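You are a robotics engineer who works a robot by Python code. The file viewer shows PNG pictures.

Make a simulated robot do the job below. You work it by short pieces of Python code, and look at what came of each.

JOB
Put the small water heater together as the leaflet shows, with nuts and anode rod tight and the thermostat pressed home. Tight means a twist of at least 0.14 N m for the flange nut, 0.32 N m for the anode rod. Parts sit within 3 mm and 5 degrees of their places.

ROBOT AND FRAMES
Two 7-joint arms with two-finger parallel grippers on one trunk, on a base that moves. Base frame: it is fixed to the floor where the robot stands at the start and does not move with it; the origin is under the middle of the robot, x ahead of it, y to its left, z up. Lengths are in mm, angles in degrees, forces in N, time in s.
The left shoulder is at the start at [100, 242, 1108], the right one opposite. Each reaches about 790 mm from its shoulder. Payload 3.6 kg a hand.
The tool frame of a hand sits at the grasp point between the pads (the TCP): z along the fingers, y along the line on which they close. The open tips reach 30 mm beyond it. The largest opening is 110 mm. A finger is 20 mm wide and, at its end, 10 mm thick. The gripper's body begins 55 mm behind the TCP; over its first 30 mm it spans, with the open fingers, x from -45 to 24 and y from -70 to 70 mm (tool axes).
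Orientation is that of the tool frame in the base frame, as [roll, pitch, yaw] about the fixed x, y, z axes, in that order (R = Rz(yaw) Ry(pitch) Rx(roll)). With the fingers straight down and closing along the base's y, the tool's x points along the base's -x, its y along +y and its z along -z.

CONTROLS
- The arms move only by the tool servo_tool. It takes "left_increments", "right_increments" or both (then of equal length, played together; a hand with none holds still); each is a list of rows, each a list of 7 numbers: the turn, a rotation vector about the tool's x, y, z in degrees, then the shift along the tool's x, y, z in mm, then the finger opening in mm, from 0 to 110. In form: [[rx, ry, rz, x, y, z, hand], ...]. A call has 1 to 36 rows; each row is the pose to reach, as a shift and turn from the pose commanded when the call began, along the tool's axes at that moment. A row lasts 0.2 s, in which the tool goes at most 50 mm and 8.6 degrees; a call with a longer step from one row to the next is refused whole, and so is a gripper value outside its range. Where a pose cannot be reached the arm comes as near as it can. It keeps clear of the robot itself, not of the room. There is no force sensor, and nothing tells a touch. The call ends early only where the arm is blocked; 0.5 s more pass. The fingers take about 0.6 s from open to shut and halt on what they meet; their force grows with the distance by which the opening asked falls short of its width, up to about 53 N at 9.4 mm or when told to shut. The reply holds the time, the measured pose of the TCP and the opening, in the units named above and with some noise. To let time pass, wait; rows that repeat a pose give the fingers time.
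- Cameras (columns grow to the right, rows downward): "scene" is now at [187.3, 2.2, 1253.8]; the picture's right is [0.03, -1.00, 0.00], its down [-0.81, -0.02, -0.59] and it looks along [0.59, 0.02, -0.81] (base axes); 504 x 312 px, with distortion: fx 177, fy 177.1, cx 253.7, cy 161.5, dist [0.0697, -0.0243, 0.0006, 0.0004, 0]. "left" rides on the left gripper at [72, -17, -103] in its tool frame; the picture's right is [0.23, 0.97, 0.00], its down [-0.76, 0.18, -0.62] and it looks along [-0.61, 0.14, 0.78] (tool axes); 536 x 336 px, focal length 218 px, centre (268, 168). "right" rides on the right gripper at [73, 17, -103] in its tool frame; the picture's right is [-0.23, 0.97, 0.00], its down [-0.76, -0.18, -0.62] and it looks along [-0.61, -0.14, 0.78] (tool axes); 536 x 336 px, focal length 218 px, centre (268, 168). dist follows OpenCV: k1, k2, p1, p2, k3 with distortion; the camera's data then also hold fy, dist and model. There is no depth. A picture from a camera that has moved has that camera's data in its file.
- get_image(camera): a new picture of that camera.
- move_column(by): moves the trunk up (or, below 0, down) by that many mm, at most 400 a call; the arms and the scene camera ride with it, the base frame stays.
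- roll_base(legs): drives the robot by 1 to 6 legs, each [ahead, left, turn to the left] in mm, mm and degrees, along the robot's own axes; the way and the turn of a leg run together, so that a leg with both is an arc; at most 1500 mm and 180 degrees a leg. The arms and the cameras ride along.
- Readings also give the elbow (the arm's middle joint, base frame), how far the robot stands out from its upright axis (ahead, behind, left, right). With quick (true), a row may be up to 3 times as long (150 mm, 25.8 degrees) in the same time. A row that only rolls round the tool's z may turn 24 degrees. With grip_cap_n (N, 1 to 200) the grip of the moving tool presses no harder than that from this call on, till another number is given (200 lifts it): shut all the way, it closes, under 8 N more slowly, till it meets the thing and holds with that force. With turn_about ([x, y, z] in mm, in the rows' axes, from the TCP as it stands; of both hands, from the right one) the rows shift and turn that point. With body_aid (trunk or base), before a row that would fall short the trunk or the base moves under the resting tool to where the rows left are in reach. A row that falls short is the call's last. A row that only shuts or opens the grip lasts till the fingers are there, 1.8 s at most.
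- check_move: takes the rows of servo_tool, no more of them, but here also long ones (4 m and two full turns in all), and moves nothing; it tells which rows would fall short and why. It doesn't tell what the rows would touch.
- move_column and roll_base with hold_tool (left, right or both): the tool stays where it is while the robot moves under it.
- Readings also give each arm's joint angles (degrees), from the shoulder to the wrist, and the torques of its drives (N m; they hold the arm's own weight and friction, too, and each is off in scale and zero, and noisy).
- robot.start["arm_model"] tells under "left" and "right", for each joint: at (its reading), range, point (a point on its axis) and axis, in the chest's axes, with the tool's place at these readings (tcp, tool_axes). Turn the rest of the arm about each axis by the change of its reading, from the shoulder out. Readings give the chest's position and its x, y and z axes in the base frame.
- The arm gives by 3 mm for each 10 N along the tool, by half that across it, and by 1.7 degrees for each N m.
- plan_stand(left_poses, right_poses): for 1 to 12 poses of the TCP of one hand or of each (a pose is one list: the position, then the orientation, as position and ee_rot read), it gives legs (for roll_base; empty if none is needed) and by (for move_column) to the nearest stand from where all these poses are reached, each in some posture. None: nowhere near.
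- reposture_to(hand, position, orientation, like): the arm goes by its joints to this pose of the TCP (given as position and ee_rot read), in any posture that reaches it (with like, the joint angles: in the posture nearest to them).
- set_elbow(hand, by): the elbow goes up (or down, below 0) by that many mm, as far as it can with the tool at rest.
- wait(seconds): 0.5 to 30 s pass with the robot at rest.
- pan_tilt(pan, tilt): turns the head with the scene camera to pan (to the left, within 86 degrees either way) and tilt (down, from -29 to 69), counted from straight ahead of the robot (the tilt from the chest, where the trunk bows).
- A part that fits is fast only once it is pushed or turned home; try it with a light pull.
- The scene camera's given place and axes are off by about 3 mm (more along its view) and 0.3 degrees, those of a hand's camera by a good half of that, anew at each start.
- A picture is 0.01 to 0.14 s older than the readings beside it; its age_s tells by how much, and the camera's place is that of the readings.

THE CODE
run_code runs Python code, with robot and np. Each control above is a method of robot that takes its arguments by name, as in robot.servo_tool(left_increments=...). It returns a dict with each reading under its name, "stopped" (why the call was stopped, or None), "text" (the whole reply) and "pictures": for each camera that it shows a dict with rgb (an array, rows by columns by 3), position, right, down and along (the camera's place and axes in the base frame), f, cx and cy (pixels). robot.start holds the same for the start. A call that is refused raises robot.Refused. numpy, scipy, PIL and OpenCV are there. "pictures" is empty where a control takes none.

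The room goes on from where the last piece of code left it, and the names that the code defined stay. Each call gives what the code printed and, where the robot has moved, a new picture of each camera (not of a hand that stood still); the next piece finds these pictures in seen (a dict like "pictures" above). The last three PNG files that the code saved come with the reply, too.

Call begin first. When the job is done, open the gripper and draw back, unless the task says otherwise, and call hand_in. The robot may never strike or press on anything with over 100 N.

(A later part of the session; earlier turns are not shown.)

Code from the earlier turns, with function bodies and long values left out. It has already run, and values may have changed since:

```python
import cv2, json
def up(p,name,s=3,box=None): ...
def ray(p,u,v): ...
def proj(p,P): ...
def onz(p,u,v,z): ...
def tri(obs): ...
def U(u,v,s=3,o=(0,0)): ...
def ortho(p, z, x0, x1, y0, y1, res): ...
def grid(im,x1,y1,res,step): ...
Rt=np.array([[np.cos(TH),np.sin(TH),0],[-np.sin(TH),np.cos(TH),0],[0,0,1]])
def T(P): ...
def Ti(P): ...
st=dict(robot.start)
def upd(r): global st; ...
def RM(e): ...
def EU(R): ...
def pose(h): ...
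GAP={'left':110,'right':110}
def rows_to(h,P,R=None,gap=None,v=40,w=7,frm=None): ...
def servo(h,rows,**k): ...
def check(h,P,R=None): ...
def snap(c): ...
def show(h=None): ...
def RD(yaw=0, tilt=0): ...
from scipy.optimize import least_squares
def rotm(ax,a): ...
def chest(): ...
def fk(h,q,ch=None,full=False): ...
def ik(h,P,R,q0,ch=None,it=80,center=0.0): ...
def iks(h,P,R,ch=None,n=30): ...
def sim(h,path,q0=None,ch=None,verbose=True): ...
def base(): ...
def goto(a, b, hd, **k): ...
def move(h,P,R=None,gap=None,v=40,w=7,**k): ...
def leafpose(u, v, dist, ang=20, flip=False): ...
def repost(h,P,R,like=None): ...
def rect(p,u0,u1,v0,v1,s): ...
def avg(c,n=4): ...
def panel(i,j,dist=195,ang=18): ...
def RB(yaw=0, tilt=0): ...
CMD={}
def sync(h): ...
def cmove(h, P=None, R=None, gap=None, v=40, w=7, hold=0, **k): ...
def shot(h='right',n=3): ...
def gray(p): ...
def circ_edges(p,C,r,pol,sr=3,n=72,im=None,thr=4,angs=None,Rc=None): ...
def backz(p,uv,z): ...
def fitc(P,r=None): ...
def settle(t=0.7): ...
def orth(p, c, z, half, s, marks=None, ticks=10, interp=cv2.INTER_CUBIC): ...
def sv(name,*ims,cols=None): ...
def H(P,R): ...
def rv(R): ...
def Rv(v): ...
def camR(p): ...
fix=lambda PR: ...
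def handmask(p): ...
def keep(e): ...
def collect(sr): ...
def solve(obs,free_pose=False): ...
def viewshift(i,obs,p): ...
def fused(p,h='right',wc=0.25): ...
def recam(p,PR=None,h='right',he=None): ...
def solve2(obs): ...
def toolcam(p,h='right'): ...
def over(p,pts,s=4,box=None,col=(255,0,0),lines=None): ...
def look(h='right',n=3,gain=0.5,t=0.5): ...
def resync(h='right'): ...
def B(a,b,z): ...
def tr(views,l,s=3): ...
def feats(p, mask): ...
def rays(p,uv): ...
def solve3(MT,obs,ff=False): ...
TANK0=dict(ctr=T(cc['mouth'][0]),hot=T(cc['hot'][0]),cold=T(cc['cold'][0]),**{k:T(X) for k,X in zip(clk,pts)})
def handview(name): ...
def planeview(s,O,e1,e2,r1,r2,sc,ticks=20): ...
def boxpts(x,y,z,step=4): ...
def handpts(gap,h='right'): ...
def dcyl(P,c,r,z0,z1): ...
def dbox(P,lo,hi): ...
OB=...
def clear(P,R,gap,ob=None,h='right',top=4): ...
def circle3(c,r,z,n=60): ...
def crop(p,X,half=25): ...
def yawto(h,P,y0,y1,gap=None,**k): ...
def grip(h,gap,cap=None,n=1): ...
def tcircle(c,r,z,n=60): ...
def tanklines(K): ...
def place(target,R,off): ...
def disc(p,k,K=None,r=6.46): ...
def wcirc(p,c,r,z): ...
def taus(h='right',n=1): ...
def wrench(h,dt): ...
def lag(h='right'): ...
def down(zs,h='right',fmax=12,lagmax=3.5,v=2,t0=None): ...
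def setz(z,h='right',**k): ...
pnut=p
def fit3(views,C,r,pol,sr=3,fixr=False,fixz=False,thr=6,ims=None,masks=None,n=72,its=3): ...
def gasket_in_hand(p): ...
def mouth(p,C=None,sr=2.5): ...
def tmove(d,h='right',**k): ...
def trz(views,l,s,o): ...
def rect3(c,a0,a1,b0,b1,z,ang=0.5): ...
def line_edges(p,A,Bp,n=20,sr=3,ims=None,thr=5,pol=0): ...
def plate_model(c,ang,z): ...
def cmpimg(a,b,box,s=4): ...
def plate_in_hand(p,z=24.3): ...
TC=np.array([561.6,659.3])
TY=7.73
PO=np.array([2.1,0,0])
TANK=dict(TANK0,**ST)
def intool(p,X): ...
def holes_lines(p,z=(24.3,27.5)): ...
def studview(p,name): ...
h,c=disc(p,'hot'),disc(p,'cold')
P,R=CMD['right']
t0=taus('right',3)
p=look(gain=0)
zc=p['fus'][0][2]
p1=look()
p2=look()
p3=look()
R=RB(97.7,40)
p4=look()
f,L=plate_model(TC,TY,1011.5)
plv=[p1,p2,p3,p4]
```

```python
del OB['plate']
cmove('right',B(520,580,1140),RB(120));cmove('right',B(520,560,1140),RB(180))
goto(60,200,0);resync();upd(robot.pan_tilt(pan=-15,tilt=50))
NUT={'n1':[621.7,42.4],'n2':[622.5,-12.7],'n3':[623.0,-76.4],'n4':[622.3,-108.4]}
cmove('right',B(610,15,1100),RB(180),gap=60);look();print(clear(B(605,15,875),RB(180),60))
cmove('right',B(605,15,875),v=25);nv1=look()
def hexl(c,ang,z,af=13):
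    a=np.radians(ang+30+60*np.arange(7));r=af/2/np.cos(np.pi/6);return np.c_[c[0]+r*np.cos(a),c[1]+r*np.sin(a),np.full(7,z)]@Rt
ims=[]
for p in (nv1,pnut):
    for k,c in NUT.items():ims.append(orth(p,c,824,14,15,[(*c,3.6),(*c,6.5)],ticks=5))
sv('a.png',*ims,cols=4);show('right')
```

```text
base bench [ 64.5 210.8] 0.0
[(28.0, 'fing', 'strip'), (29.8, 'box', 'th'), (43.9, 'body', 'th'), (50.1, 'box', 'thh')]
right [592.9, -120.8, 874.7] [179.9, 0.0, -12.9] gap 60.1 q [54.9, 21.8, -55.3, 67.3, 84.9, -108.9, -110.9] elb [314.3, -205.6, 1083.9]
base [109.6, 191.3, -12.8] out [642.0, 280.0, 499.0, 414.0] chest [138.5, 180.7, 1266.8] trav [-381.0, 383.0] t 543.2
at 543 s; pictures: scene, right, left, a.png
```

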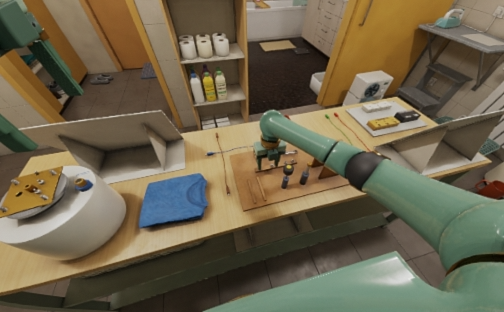

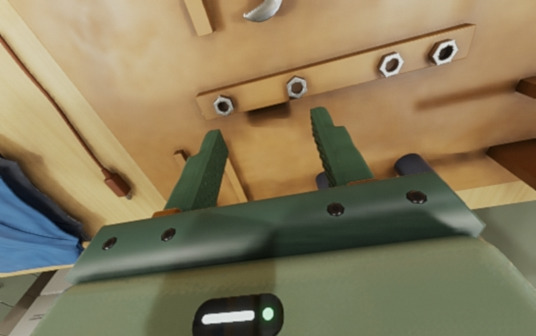

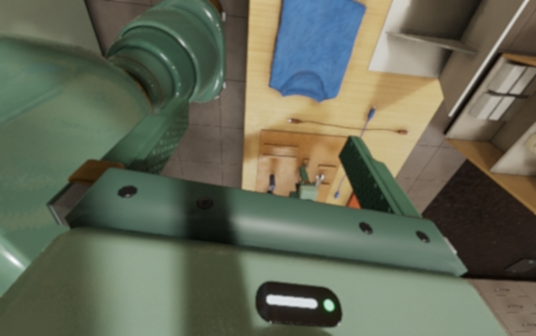

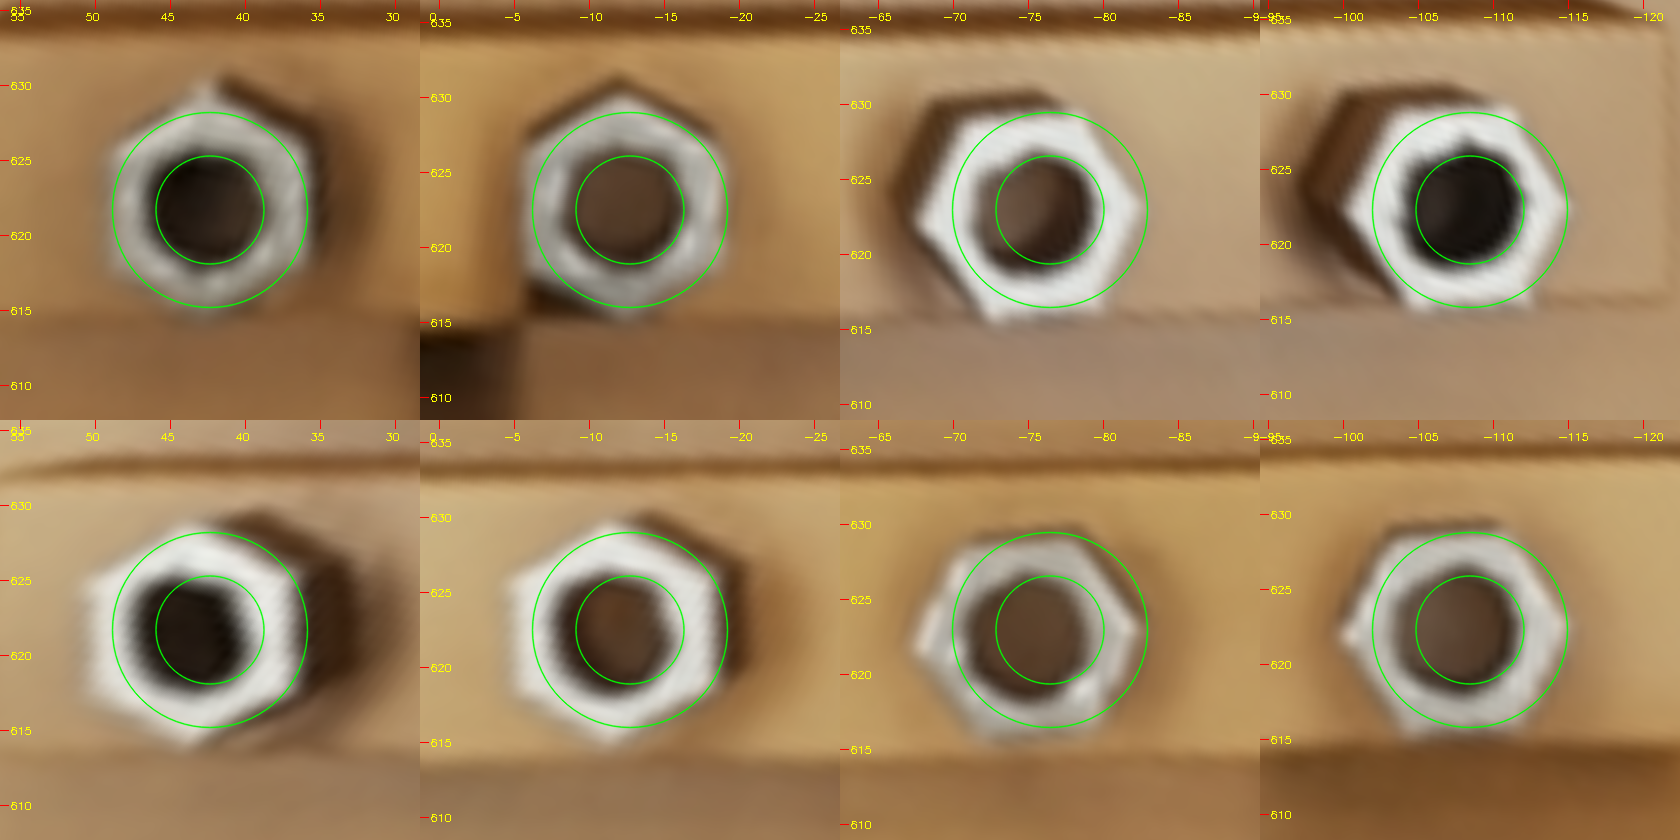

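```python
NUT={'n1':[622.2,42.8],'n2':[622.7,-12.2],'n3':[622.6,-75.2],'n4':[622.5,-107.4]}
cmove('right',B(*NUT['n1'],875),RB(180),gap=22,v=15);look();setz(858,v=5);p=look()
c=NUT['n1'];sv('a.png',over(p,[],12,(230,95,310,165),lines=[hexl(c,0,824.3),circle3(c,4.1,824.3)]))
t0=taus('right',3);down([852,850,849,848,847,846,845],t0=t0,fmax=4,lagmax=1.8,v=2);p=look(gain=0);print(T(p['fus'][0]))
sv('b.png',over(toolcam(p),[],12,(230,95,310,165),lines=[tcircle((0,0),4.1,23.5),tcircle((0,0),6.5,23.5)]))
```

```text
z 852 lag [-1.6  1.   0.6] F [0.7 0.3 0.4] Tz 0.03 gap 21.5
z 850 lag [-0.6  0.4  0. ] F [-0.6 -0.8  0.7] Tz 0.01 gap 21.5
z 849 lag [ 0.5  0.9 -0.1] F [1.5 0.3 0.7] Tz -0.01 gap 21.5
z 848 lag [0.5 0.8 0.8] F [-1.5  1.2  2.4] Tz -0.01 gap 22.0
z 847 lag [0.4 0.5 1.8] F [-3.5 -1.2  4.4] Tz -0.02 gap 22.2
contact
[622.4  43.9 848.8]
at 551 s; pictures: scene, right, a.png, b.png
```

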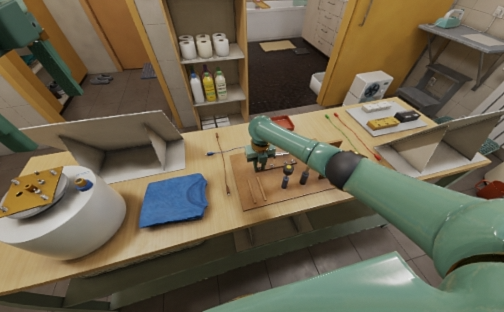

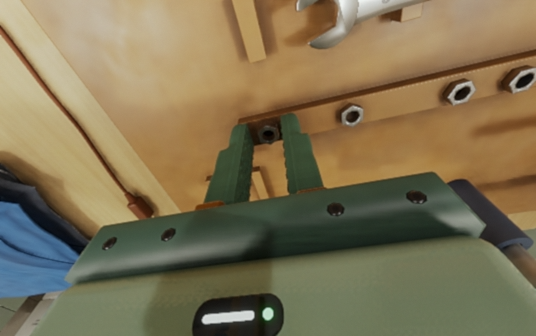

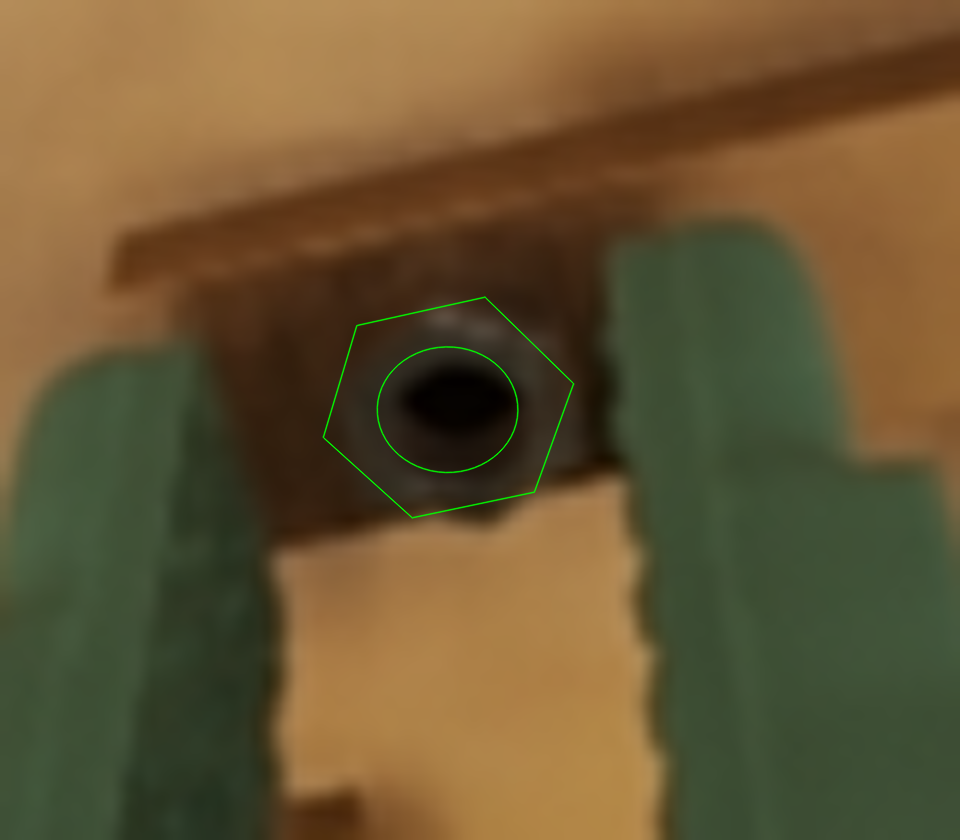

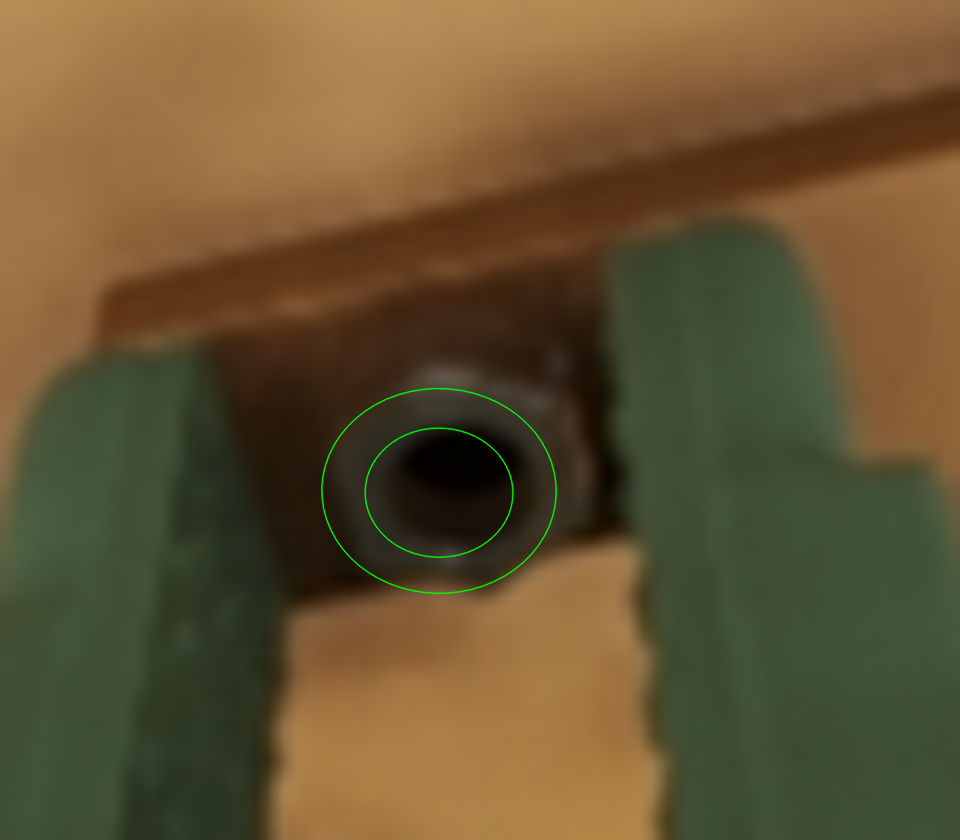

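```python
setz(849.8,v=2);tmove([0.2,1.0,0]);p0=look(gain=0);print(T(p0['fus'][0]))
grip('right',0,25);settle();print(st['right_finger_gap'])
setz(858,v=3);setz(900,v=15);setz(1000,v=30);p1=look();print(st['right_finger_gap'])
def bright(im,g=0.6): 
    im=im.astype(float);im=im/np.percentile(im,99.5);return (np.clip(im,0,1)**g*255).astype(np.uint8)
def thex(c,z,af=13,ang=0):
    a=np.radians(ang+60*np.arange(7));r=af/2/np.cos(np.pi/6);return np.c_[c[0]+r*np.cos(a),c[1]+r*np.sin(a),np.full(7,z)]
NB=(240,105,295,160)
def nutimg(p,c=(0,0),z=24.3,s=14):
    q=toolcam(p);q['rgb']=q['rgb'].copy();q['rgb'][NB[1]:NB[3],NB[0]:NB[2]]=bright(q['rgb'][NB[1]:NB[3],NB[0]:NB[2]])
    return [over(q,[],s,NB),over(q,[],s,NB,lines=[thex(c,z),tcircle(c,4.1,z),(tcircle(c,4.1,z+6.5),(0,255,255))])]
sv('a.png',*nutimg(p1))
```

```text
[623.1  42.9 850. ]
12.6
12.2
at 559 s; pictures: scene, right, a.png
```

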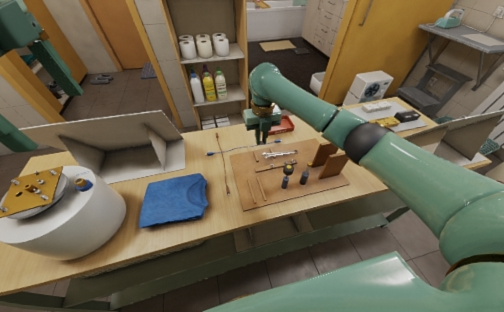

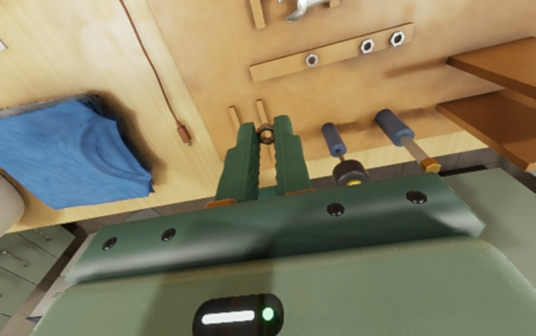

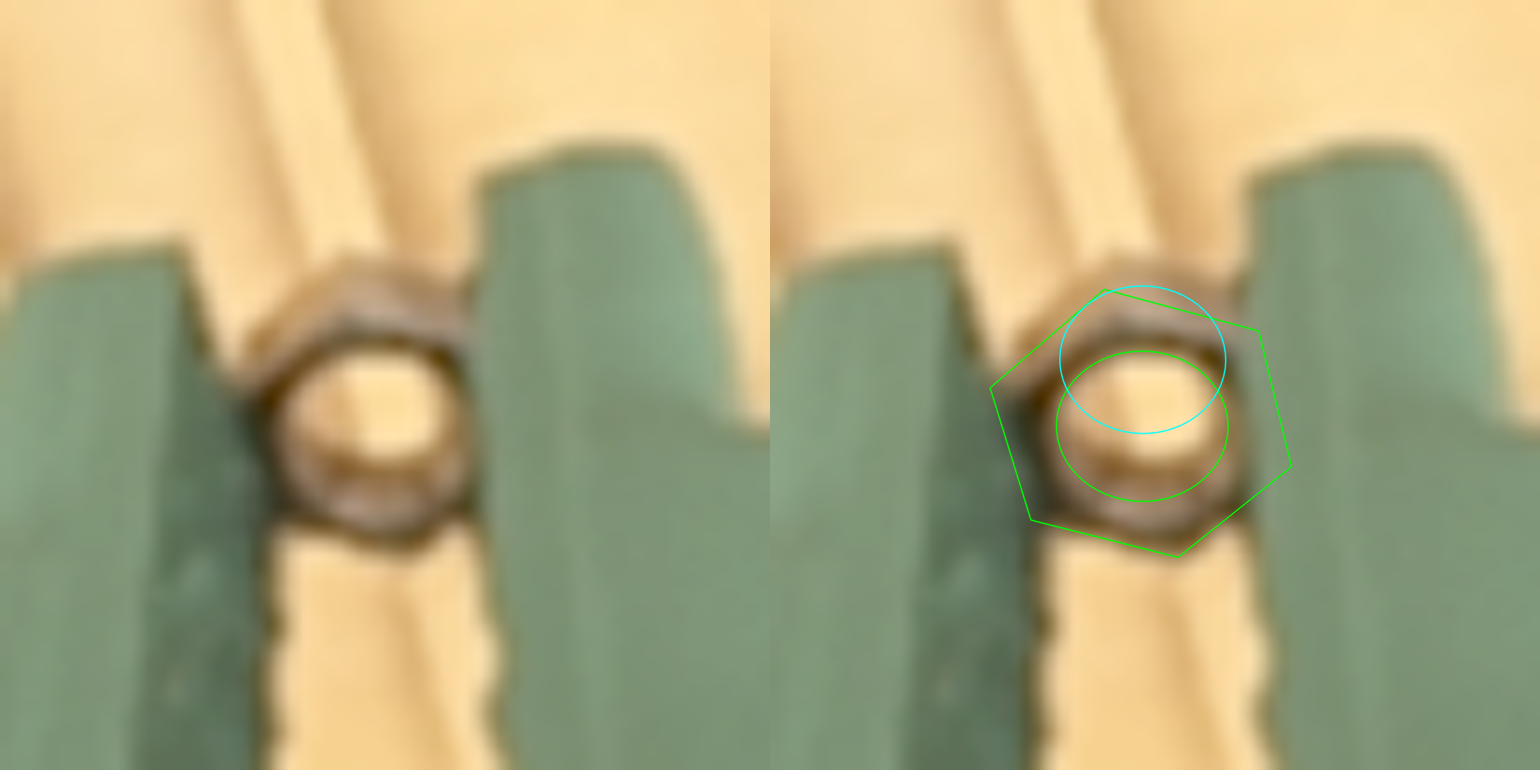

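```python
TC=np.array([561.58,659.33])
def tk(a,b,z): return Rv([0,0,TY])@[a,b,0]+[TC[0],TC[1],z]
s45=56/np.sqrt(2)
STUD={'nh':tk(-s45,s45,1024.3),'nc':tk(-s45,-s45,1024.3),'fh':tk(s45,s45,1024.3),'fc':tk(s45,-s45,1024.3)}
print(fit3(plv[:3],tk(0,24,1011.3),6.3,1,sr=2.5,n=36),fit3(plv[:3],tk(0,-6,1029),3.2,1,sr=2,n=24),tk(0,24,1011.3),tk(0,-6,1029))
cmove('right',B(520,40,1140))
goto(50,780,0);resync();upd(robot.pan_tilt(pan=-15,tilt=42))
k='nh';S=STUD[k]
cmove('right',B(*S[:2],1110),RB(240));look();cmove('right',B(*S[:2],1080),v=10);p=look();show('right')
def studlines(): return [circle3(X,3.3,X[2]) for X in STUD.values()]+[circle3(tk(0,24,0),6.3,1011.3),circle3(tk(0,-6,0),3.2,1029.3)]+[circle3(TANK0[k],6.46,1002.3) for k in('hot','cold')]
sv('a.png',over(p,[],8,(190,50,380,200),lines=studlines()))
```

```text
(array([ 557.4,  683.2, 1012. ]), np.float64(6.4), np.float64(0.17), [36, 36, 36]) (array([ 561.4,  653.5, 1030.4]), np.float64(3.36), np.float64(0.16), [24, 24, 24]) [ 558.4  683.1 1011.3] [ 562.4  653.4 1029. ]
base bench [ 49.7 782.1] 0.40000000000000036
right [657.2, 561.3, 1080.4] [180.0, 0.2, 47.3] gap 12.2 q [77.0, 22.0, -65.6, 96.5, 128.3, -139.5, -117.8] elb [479.1, 351.5, 1187.0]
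base [221.7, 751.6, -12.4] out [544.0, 279.0, 499.0, 405.0] chest [250.0, 742.6, 1267.8] trav [-380.0, 383.0] t 570.2
at 570 s; pictures: scene, right, left, a.png
```

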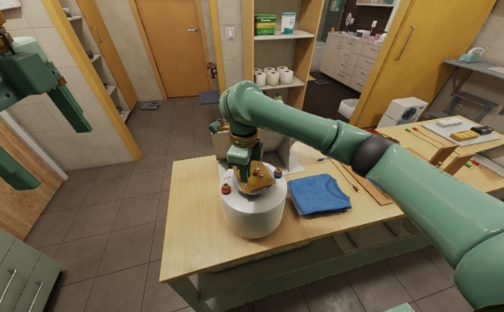

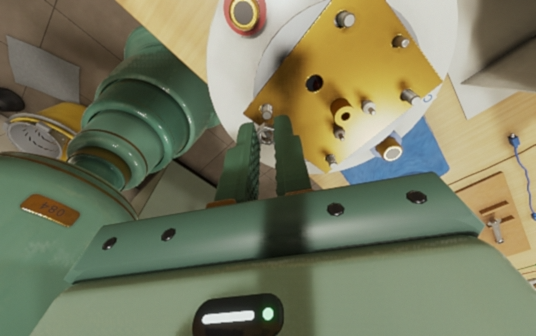

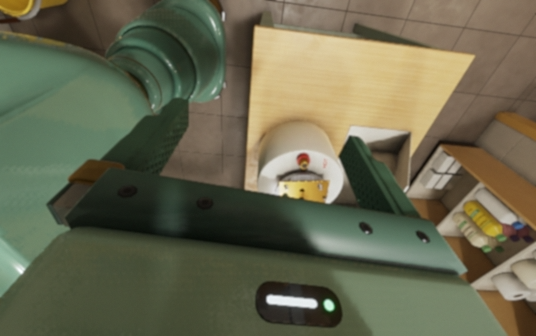

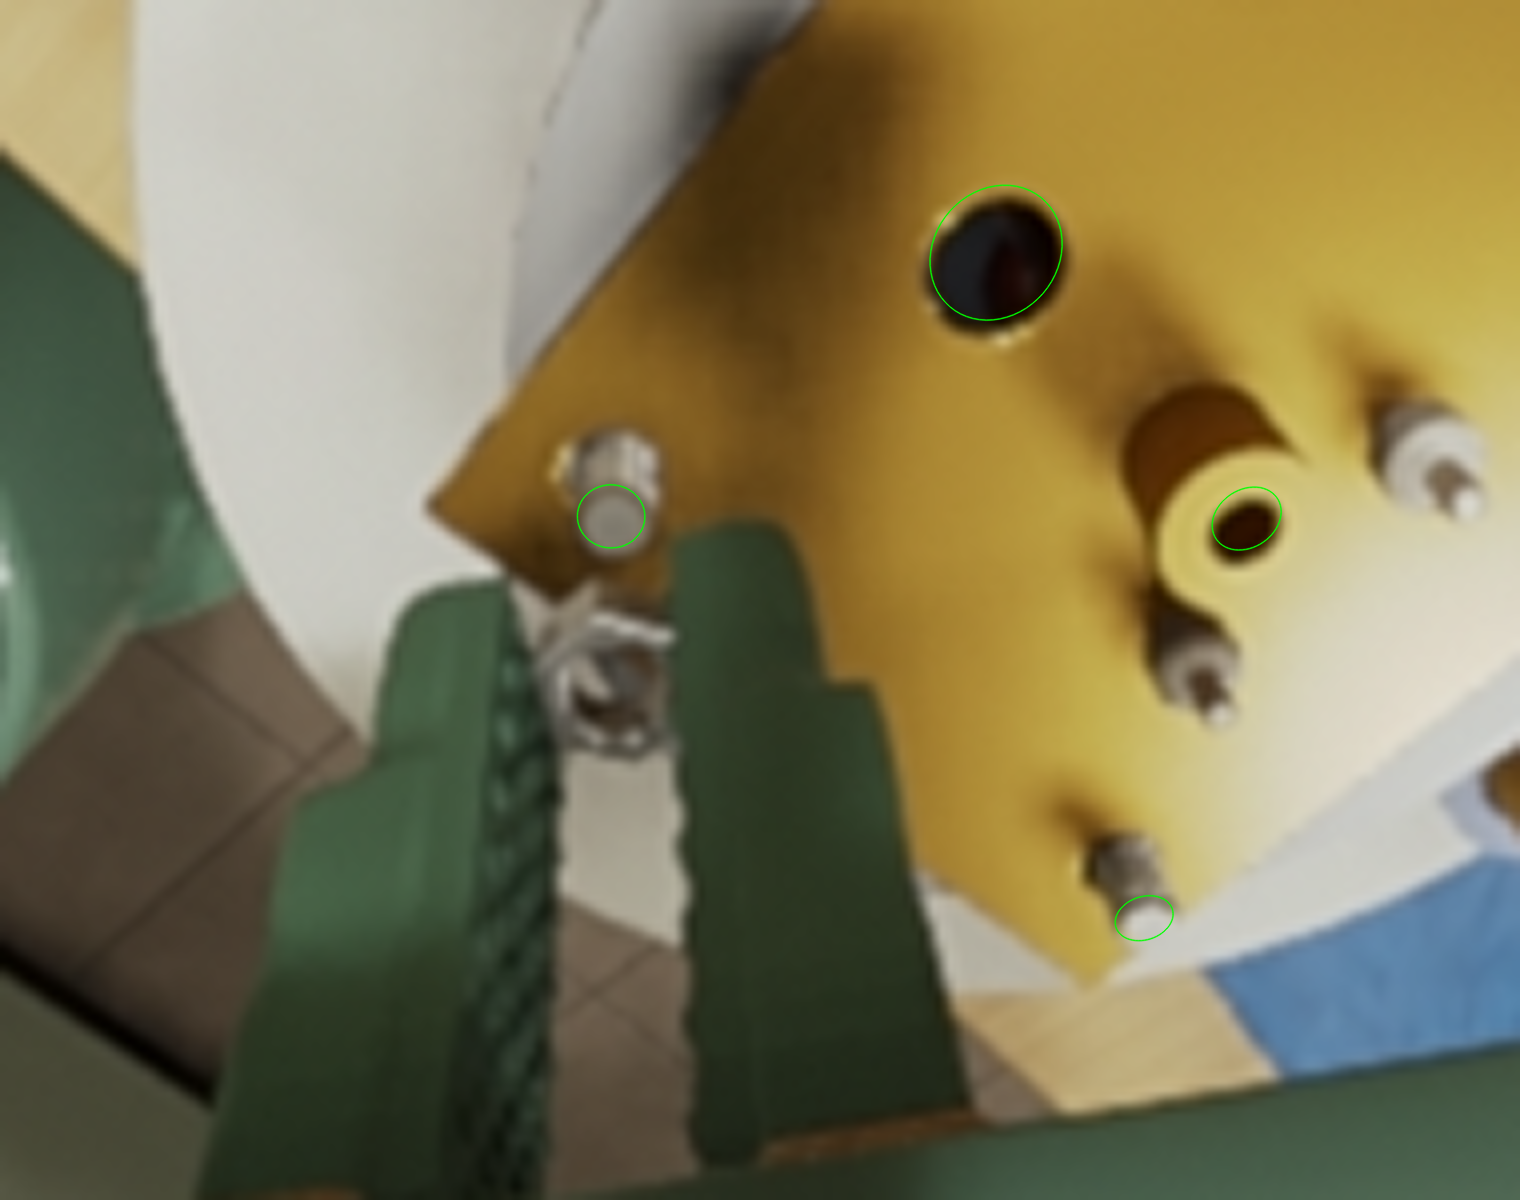

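```python
FEAT={'an':(np.array([557.4,683.2,1012.0]),6.4),'boss':(np.array([561.4,653.5,1030.4]),3.36),'hot':(np.array([549.5,751.0,1002.3]),6.46),'cold':(np.array([574.1,567.7,1002.2]),6.46)}
def fmask(p):
    q=toolcam(p);m=np.zeros(p['rgb'].shape[:2],np.uint8);g=p['gap']/2
    cv2.fillPoly(m,[np.array([(0,336),(0,290),(60,275),(100,224),(435,170),(488,232),(536,290),(536,336)])],1)
    for s_ in(1,-1):
        for bx in[((-11,11),(g,g+12),(0,31)),((-12,12),(g,g+17),(-50,0))]:
            uv=proj(q,np.array([[x,s_*y,z] for x in bx[0] for y in bx[1] for z in bx[2]]))
            cv2.fillConvexPoly(m,cv2.convexHull(uv.round().astype(np.int32)),1)
    return cv2.dilate(m,np.ones((5,5),np.uint8))
def reg(p,feat=None,verbose=False):
    m=fmask(p);d=np.zeros(3);feat=feat or FEAT
    for it in range(2):
        q=dict(p);q['position']=p['position']+d;es=[]
        for k,(C,r) in feat.items():
            im=p['rgb'].astype(float)@[.6,.4,-.3] if k in('hot','cold') else None
            e=circ_edges(q,Ti(C),r,1,sr=2.2,n=32,im=im,thr=8)
            if len(e):e=e[m[e[:,1].round().astype(int),e[:,0].round().astype(int)]==0]
            if len(e)>=22:es.append((k,Ti(C),r,e))
        if not es:return None
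        def res(x):
            q=dict(p);q['position']=p['position']+x
            out=[]
            for k,C,r,e in es:
                dd=np.linalg.norm(backz(q,e,C[2])[:,:2]-C[:2],axis=1)-r;out.append((dd-np.median(dd)*0.8)/0.8)
            return np.concatenate(out+[x/[1,1,.35]])
        d=least_squares(res,d,loss='soft_l1').x
    if verbose:print('reg',T(d),[k for k,*_ in es])
    return d
def where(p,verbose=True):
    d=reg(p);P,R=p['fus'];return P+(0 if d is None else d),R
print(reg(p,verbose=True),T(p['fus'][0]),S)
setz(1060,v=5);p=look();P,R=where(p);tip=T(P+R@[0,0,30]);print('tip',tip,'fus',T(p['fus'][0]),'err',tip[:2]-S[:2])
sv('a.png',*nutimg(p))
```

```text
reg [-0.1  0.8  0.1] ['an', 'boss', 'hot', 'cold']
[0.1 0.8 0.1] [ 517.1  693.  1080.5] [ 517.   693.2 1024.3]
tip [ 517.3  693.5 1030.5] fus [ 517.  694. 1060.] err [0.2 0.3]
at 572 s; pictures: scene, right, a.png
```

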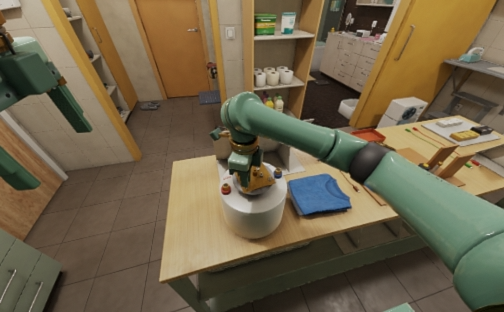

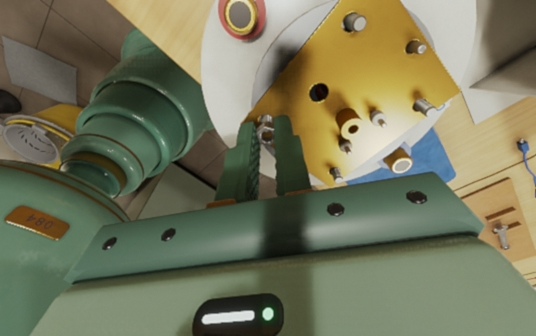

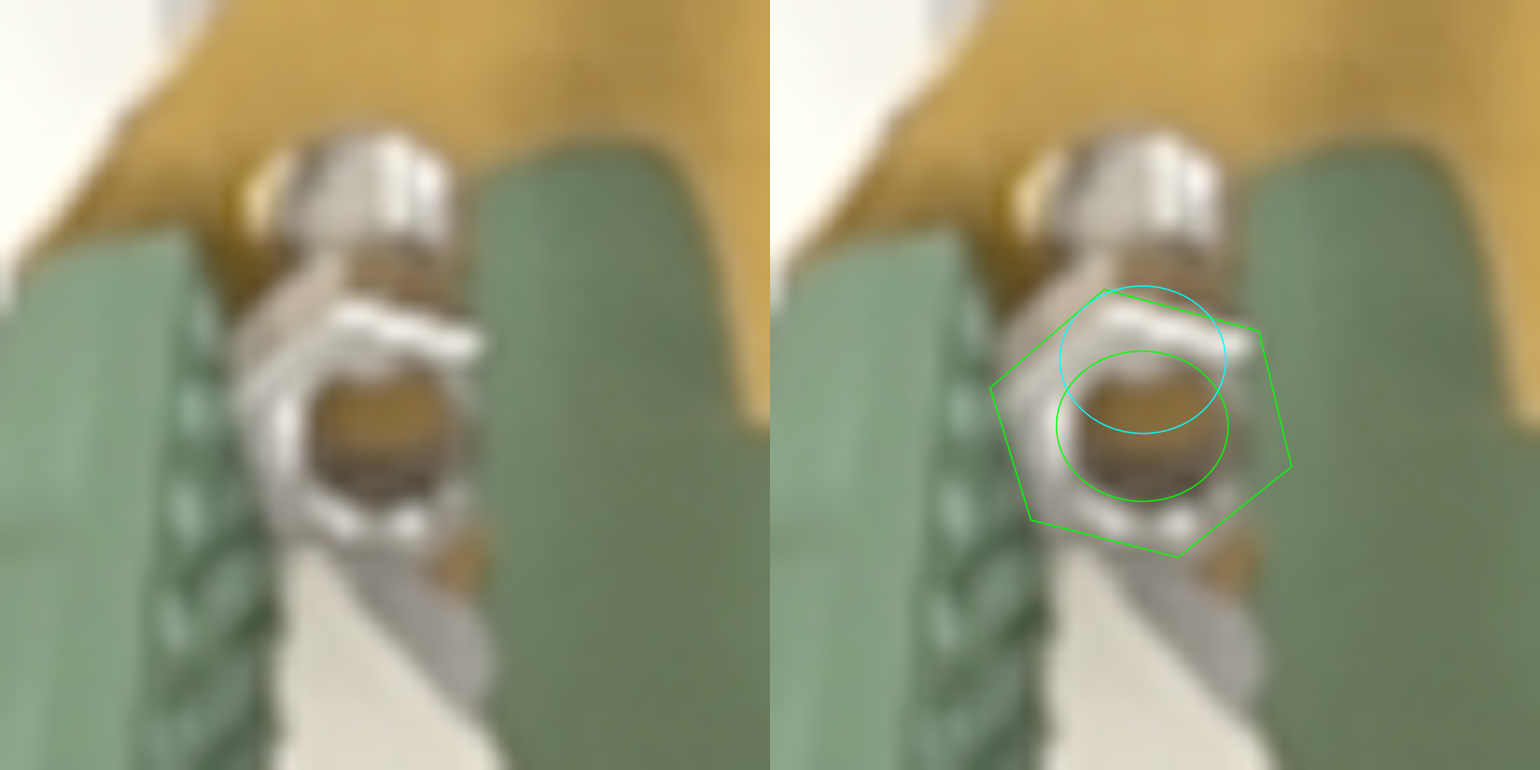

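```python
def shift(d,h='right',**k): return cmove(h,CMD[h][0]+Ti(d),**k)
Rn=Rt@R;nc=T(P+R@[-0.4,0.2,30]);print(nc-S);shift([S[0]-nc[0],S[1]-nc[1],0])
t0=taus('right',4);down([1057,1056,1055,1054,1053,1052,1051,1050],t0=t0,fmax=5,lagmax=2.2,v=1.5);p=look(gain=0);P,R=where(p);print(T(P+R@[0,0,30]))
sv('a.png',*nutimg(p))
```

```text
[ 0.2 -0.2  6.2]
z 1057 lag [-1.2 -0.3  1.1] F [0.5 1.1 0. ] Tz -0.0 gap 12.2
z 1056 lag [-0.3 -0.4 -0.3] F [-1.4 -0.6  0.4] Tz -0.06 gap 12.2
z 1055 lag [-0.6  0.  -0.7] F [ 0.5 -0.2  0.7] Tz -0.03 gap 12.2
z 1054 lag [-0.5 -0.   1.1] F [0.7 1.7 0.5] Tz -0.05 gap 12.2
z 1053 lag [ 0.5 -1.   0.2] F [2.5 2.1 0.9] Tz 0.02 gap 12.2
z 1052 lag [-1.   1.2 -0.7] F [ 1.1 -0.   0.9] Tz 0.03 gap 12.2
z 1051 lag [-0.8  0.2 -0.3] F [1.8 2.5 1.2] Tz -0.03 gap 12.2
z 1050 lag [-1.7 -0.5  0. ] F [ 2.2  0.2 -0.1] Tz 0.02 gap 12.2
[ 516.8  694.  1020.1]
at 578 s; pictures: scene, right, a.png
```

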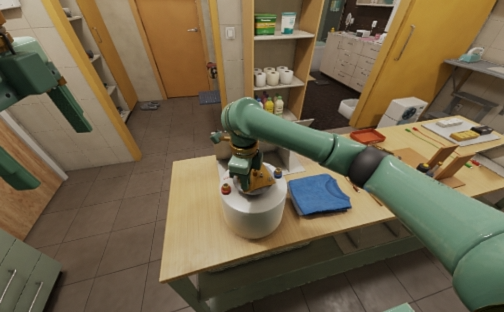

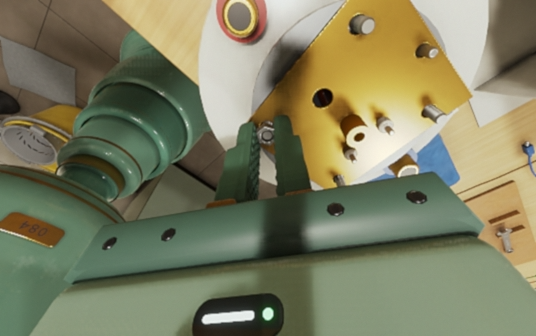

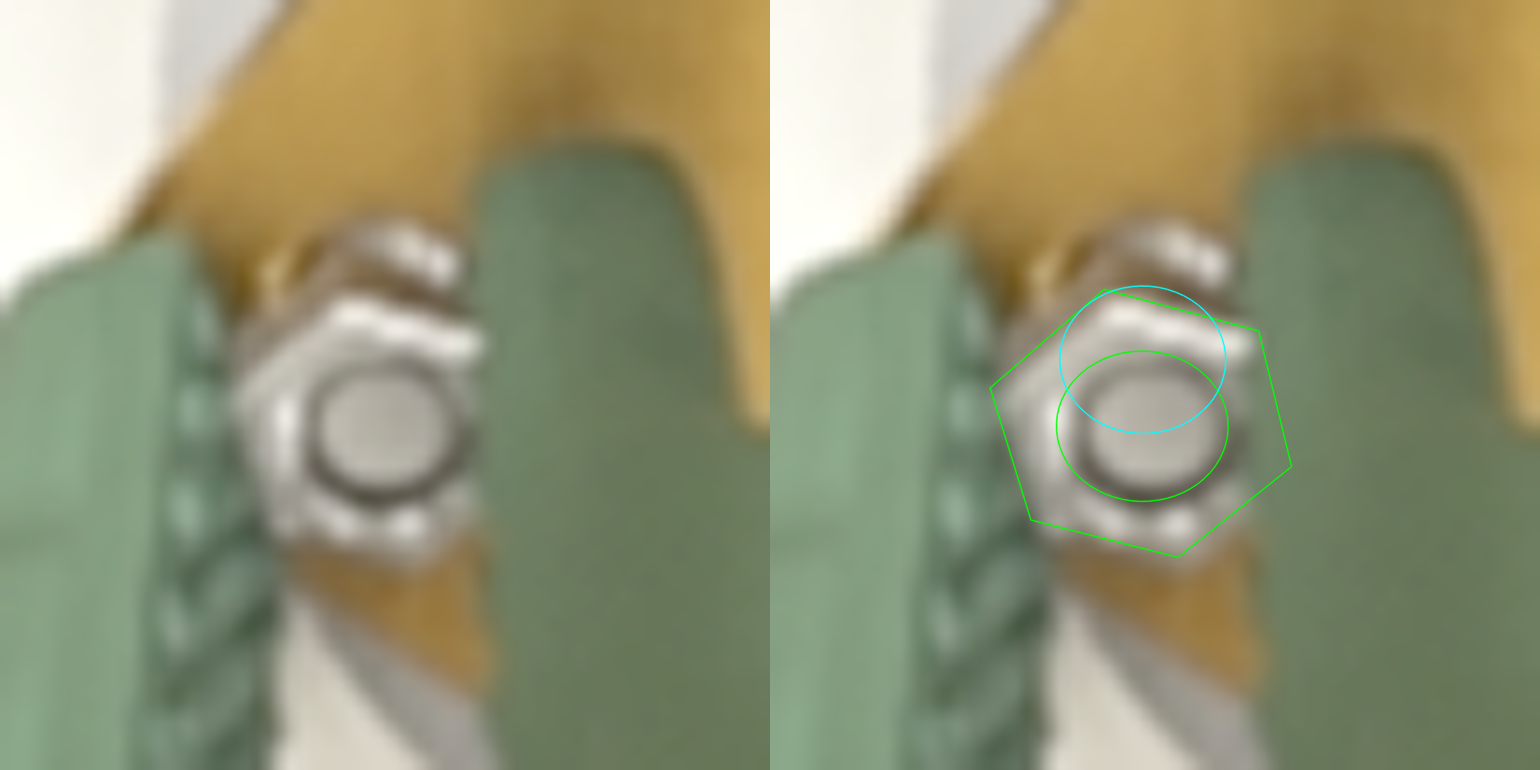

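```python
down([1049,1048,1047,1046,1045,1044,1043,1042,1041],t0=t0,fmax=5,lagmax=2.2,v=1.5);p=look(gain=0);P,R=where(p);print(T(P+R@[0,0,30]))
sv('a.png',*nutimg(p))
```

```text
z 1049 lag [-1.4 -0.5  0.5] F [2.  2.1 1.4] Tz 0.07 gap 12.2
z 1048 lag [-1.5 -0.3  1. ] F [4.2 3.5 1.7] Tz -0.0 gap 12.2
z 1047 lag [-0.9 -0.  -0.6] F [3.  1.1 1.9] Tz 0.0 gap 12.4
z 1046 lag [-0.9 -0.   0.4] F [2.3 1.5 5.5] Tz -0.06 gap 12.3
contact
[ 517.2  694.1 1017.9]
at 580 s; pictures: scene, a.png
```

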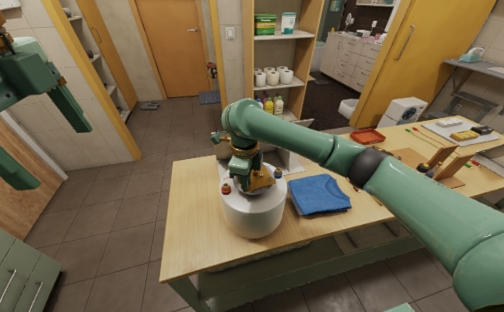

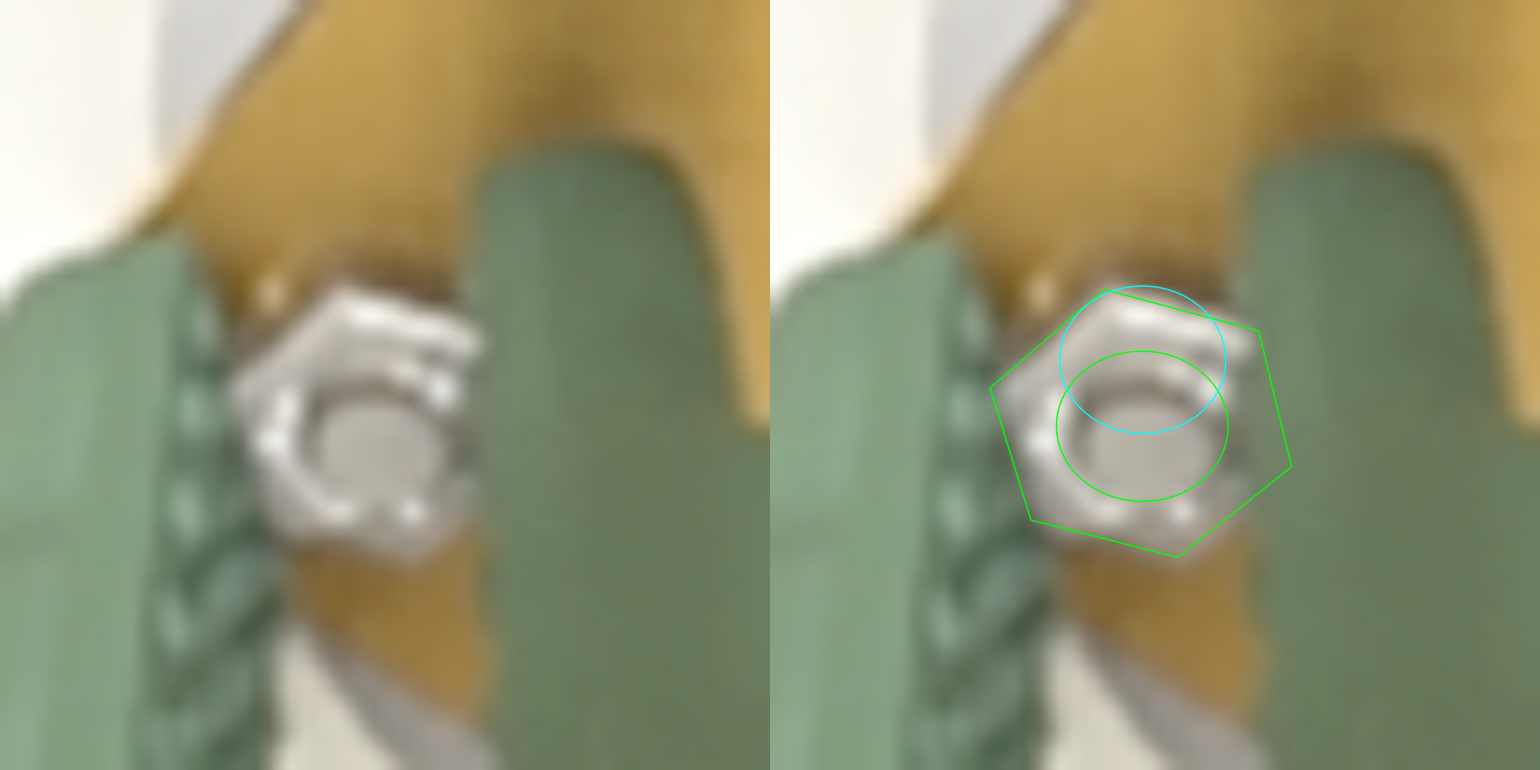

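```python
def yawof(R): 
    x=-(Rt@R)[:,0];return np.degrees(np.arctan2(x[1],x[0]))
def turn(deg,dz=0,h='right',step=8,gap=None,**k):
    # deg>0: clockwise seen from above; dz>0: down
    n=int(np.ceil(abs(deg)/step));g=GAP[h] if gap is None else gap
    rows=[[0,0,deg*i/n,0,0,dz*i/n,g] for i in range(1,n+1)]
    P,R=CMD[h];r=servo(h,rows,**k);CMD[h]=(P+R[:,2]*dz,R@Rv([0,0,deg]))
    er=rv(CMD[h][1].T@pose(h)[1])
    if r.get('stopped') or abs(er[2])>3:print('turn off',er,r['text'][:150])
    return er[2]
shift([0.3,0.3,0]);tz=[]
for i in range(5):
    er=turn(60,0.21);t=taus('right',2);w=wrench('right',t-t0)
    print('yaw',round(yawof(CMD['right'][1])),'q7',st['right_joint angles'][6],'lagang',round(er,2),'lag',lag(),'z',st['right_position'][2],'F',w[:3],'t7',round(t[6]-t0[6],3),'gap',st['right_finger_gap'])
p=look(gain=0);P,R=where(p);print(T(P+R@[0,0,30]))
sv('a.png',*nutimg(p))
```

```text
yaw -180 q7 -67.7 lagang -0.05 lag [-0.9 -0.8  0.3] z 1046.1 F [-0.8 -1.1  3.2] t7 -0.002 gap 12.3
yaw 120 q7 -12.2 lagang 0.05 lag [ 1.  -1.7  1.3] z 1046.9 F [-7.5 -3.8  4.8] t7 0.003 gap 12.3
yaw 60 q7 43.1 lagang 0.05 lag [ 0.4 -1.7  1.2] z 1046.6 F [-7.4 -1.5  2.8] t7 0.007 gap 12.3
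yaw 0 q7 99.1 lagang 0.15 lag [-1.4 -1.4  2.4] z 1047.6 F [-9.4 -1.9  2.7] t7 0.018 gap 12.3
yaw -60 q7 153.4 lagang 0.05 lag [-1.1 -1.   2.4] z 1047.4 F [-11.9  -2.8   3.5] t7 0.007 gap 12.3
[ 516.6  694.2 1017. ]
at 594 s; pictures: scene, right, a.png
```

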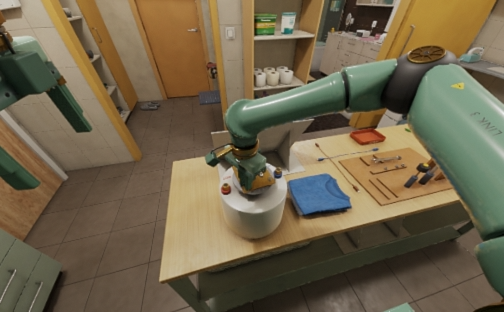

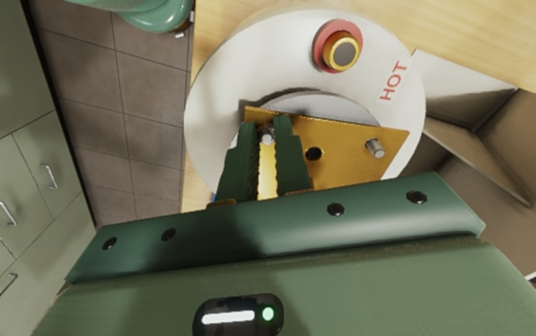

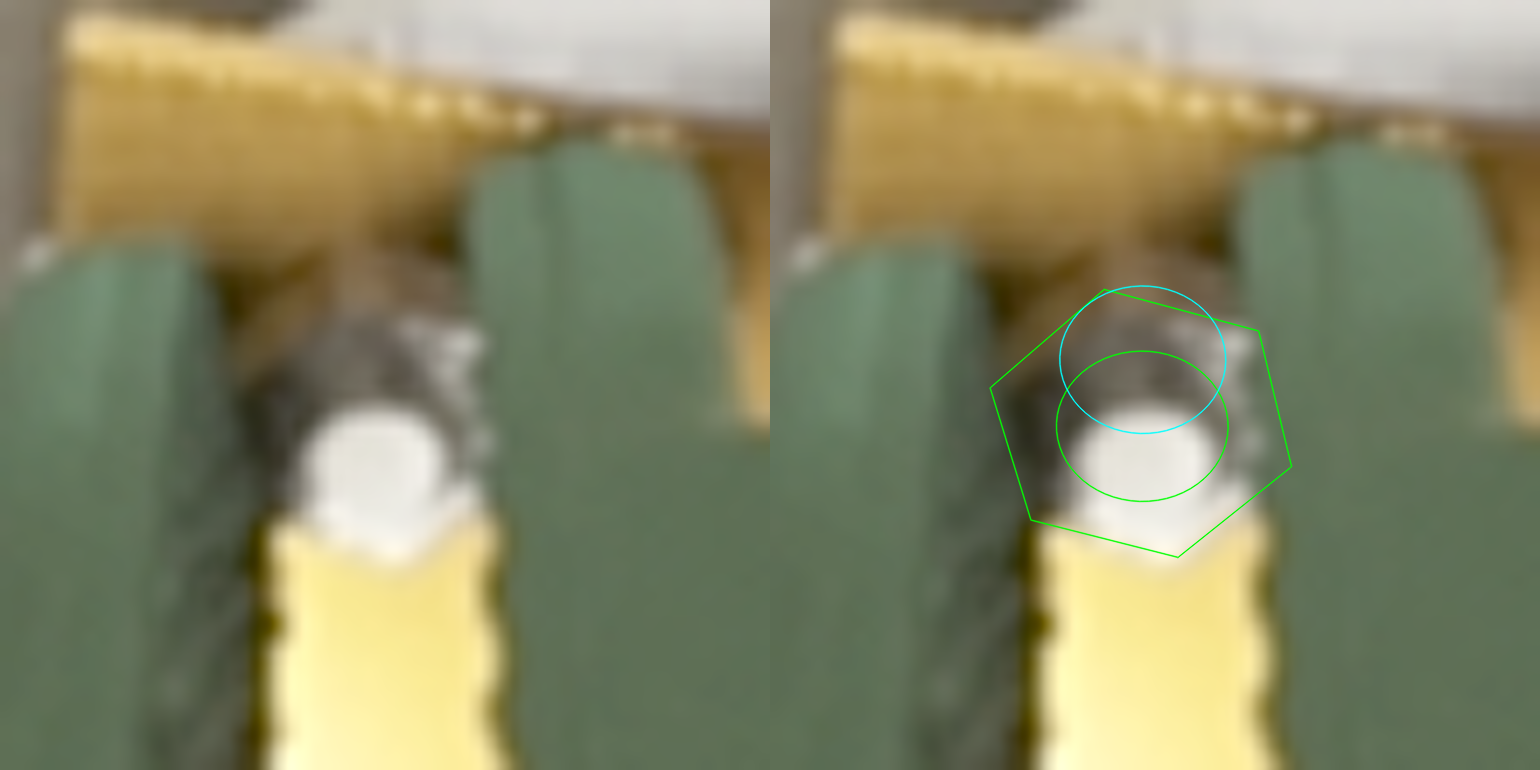

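```python
ta=taus('right',3);z0=CMD['right'][0][2]
for dz in(1.5,3,4.5):
    setz(z0+dz,v=1.5);w=wrench('right',taus('right',2)-ta);print(dz,'lag',lag(),'z',st['right_position'][2],'F',w[:3])
p2=look(gain=0);P,R=where(p2);print(T(P+R@[0,0,30]))
setz(z0+1.5,v=1.5)
sv('a.png',nutimg(p)[1],nutimg(p2)[1])
```

```text
1.5 lag [-1.  -1.1  0.9] z 1047.4 F [ 0.1  0.6 -3.1]
3 lag [-1.  -1.1 -0.6] z 1047.4 F [ 0.5  1.3 -8.9]
4.5 lag [-1.  -1.1 -2.1] z 1047.4 F [ -0.1   1.3 -12.1]
[ 516.6  694.2 1017. ]
at 598 s; pictures: scene, a.png
```

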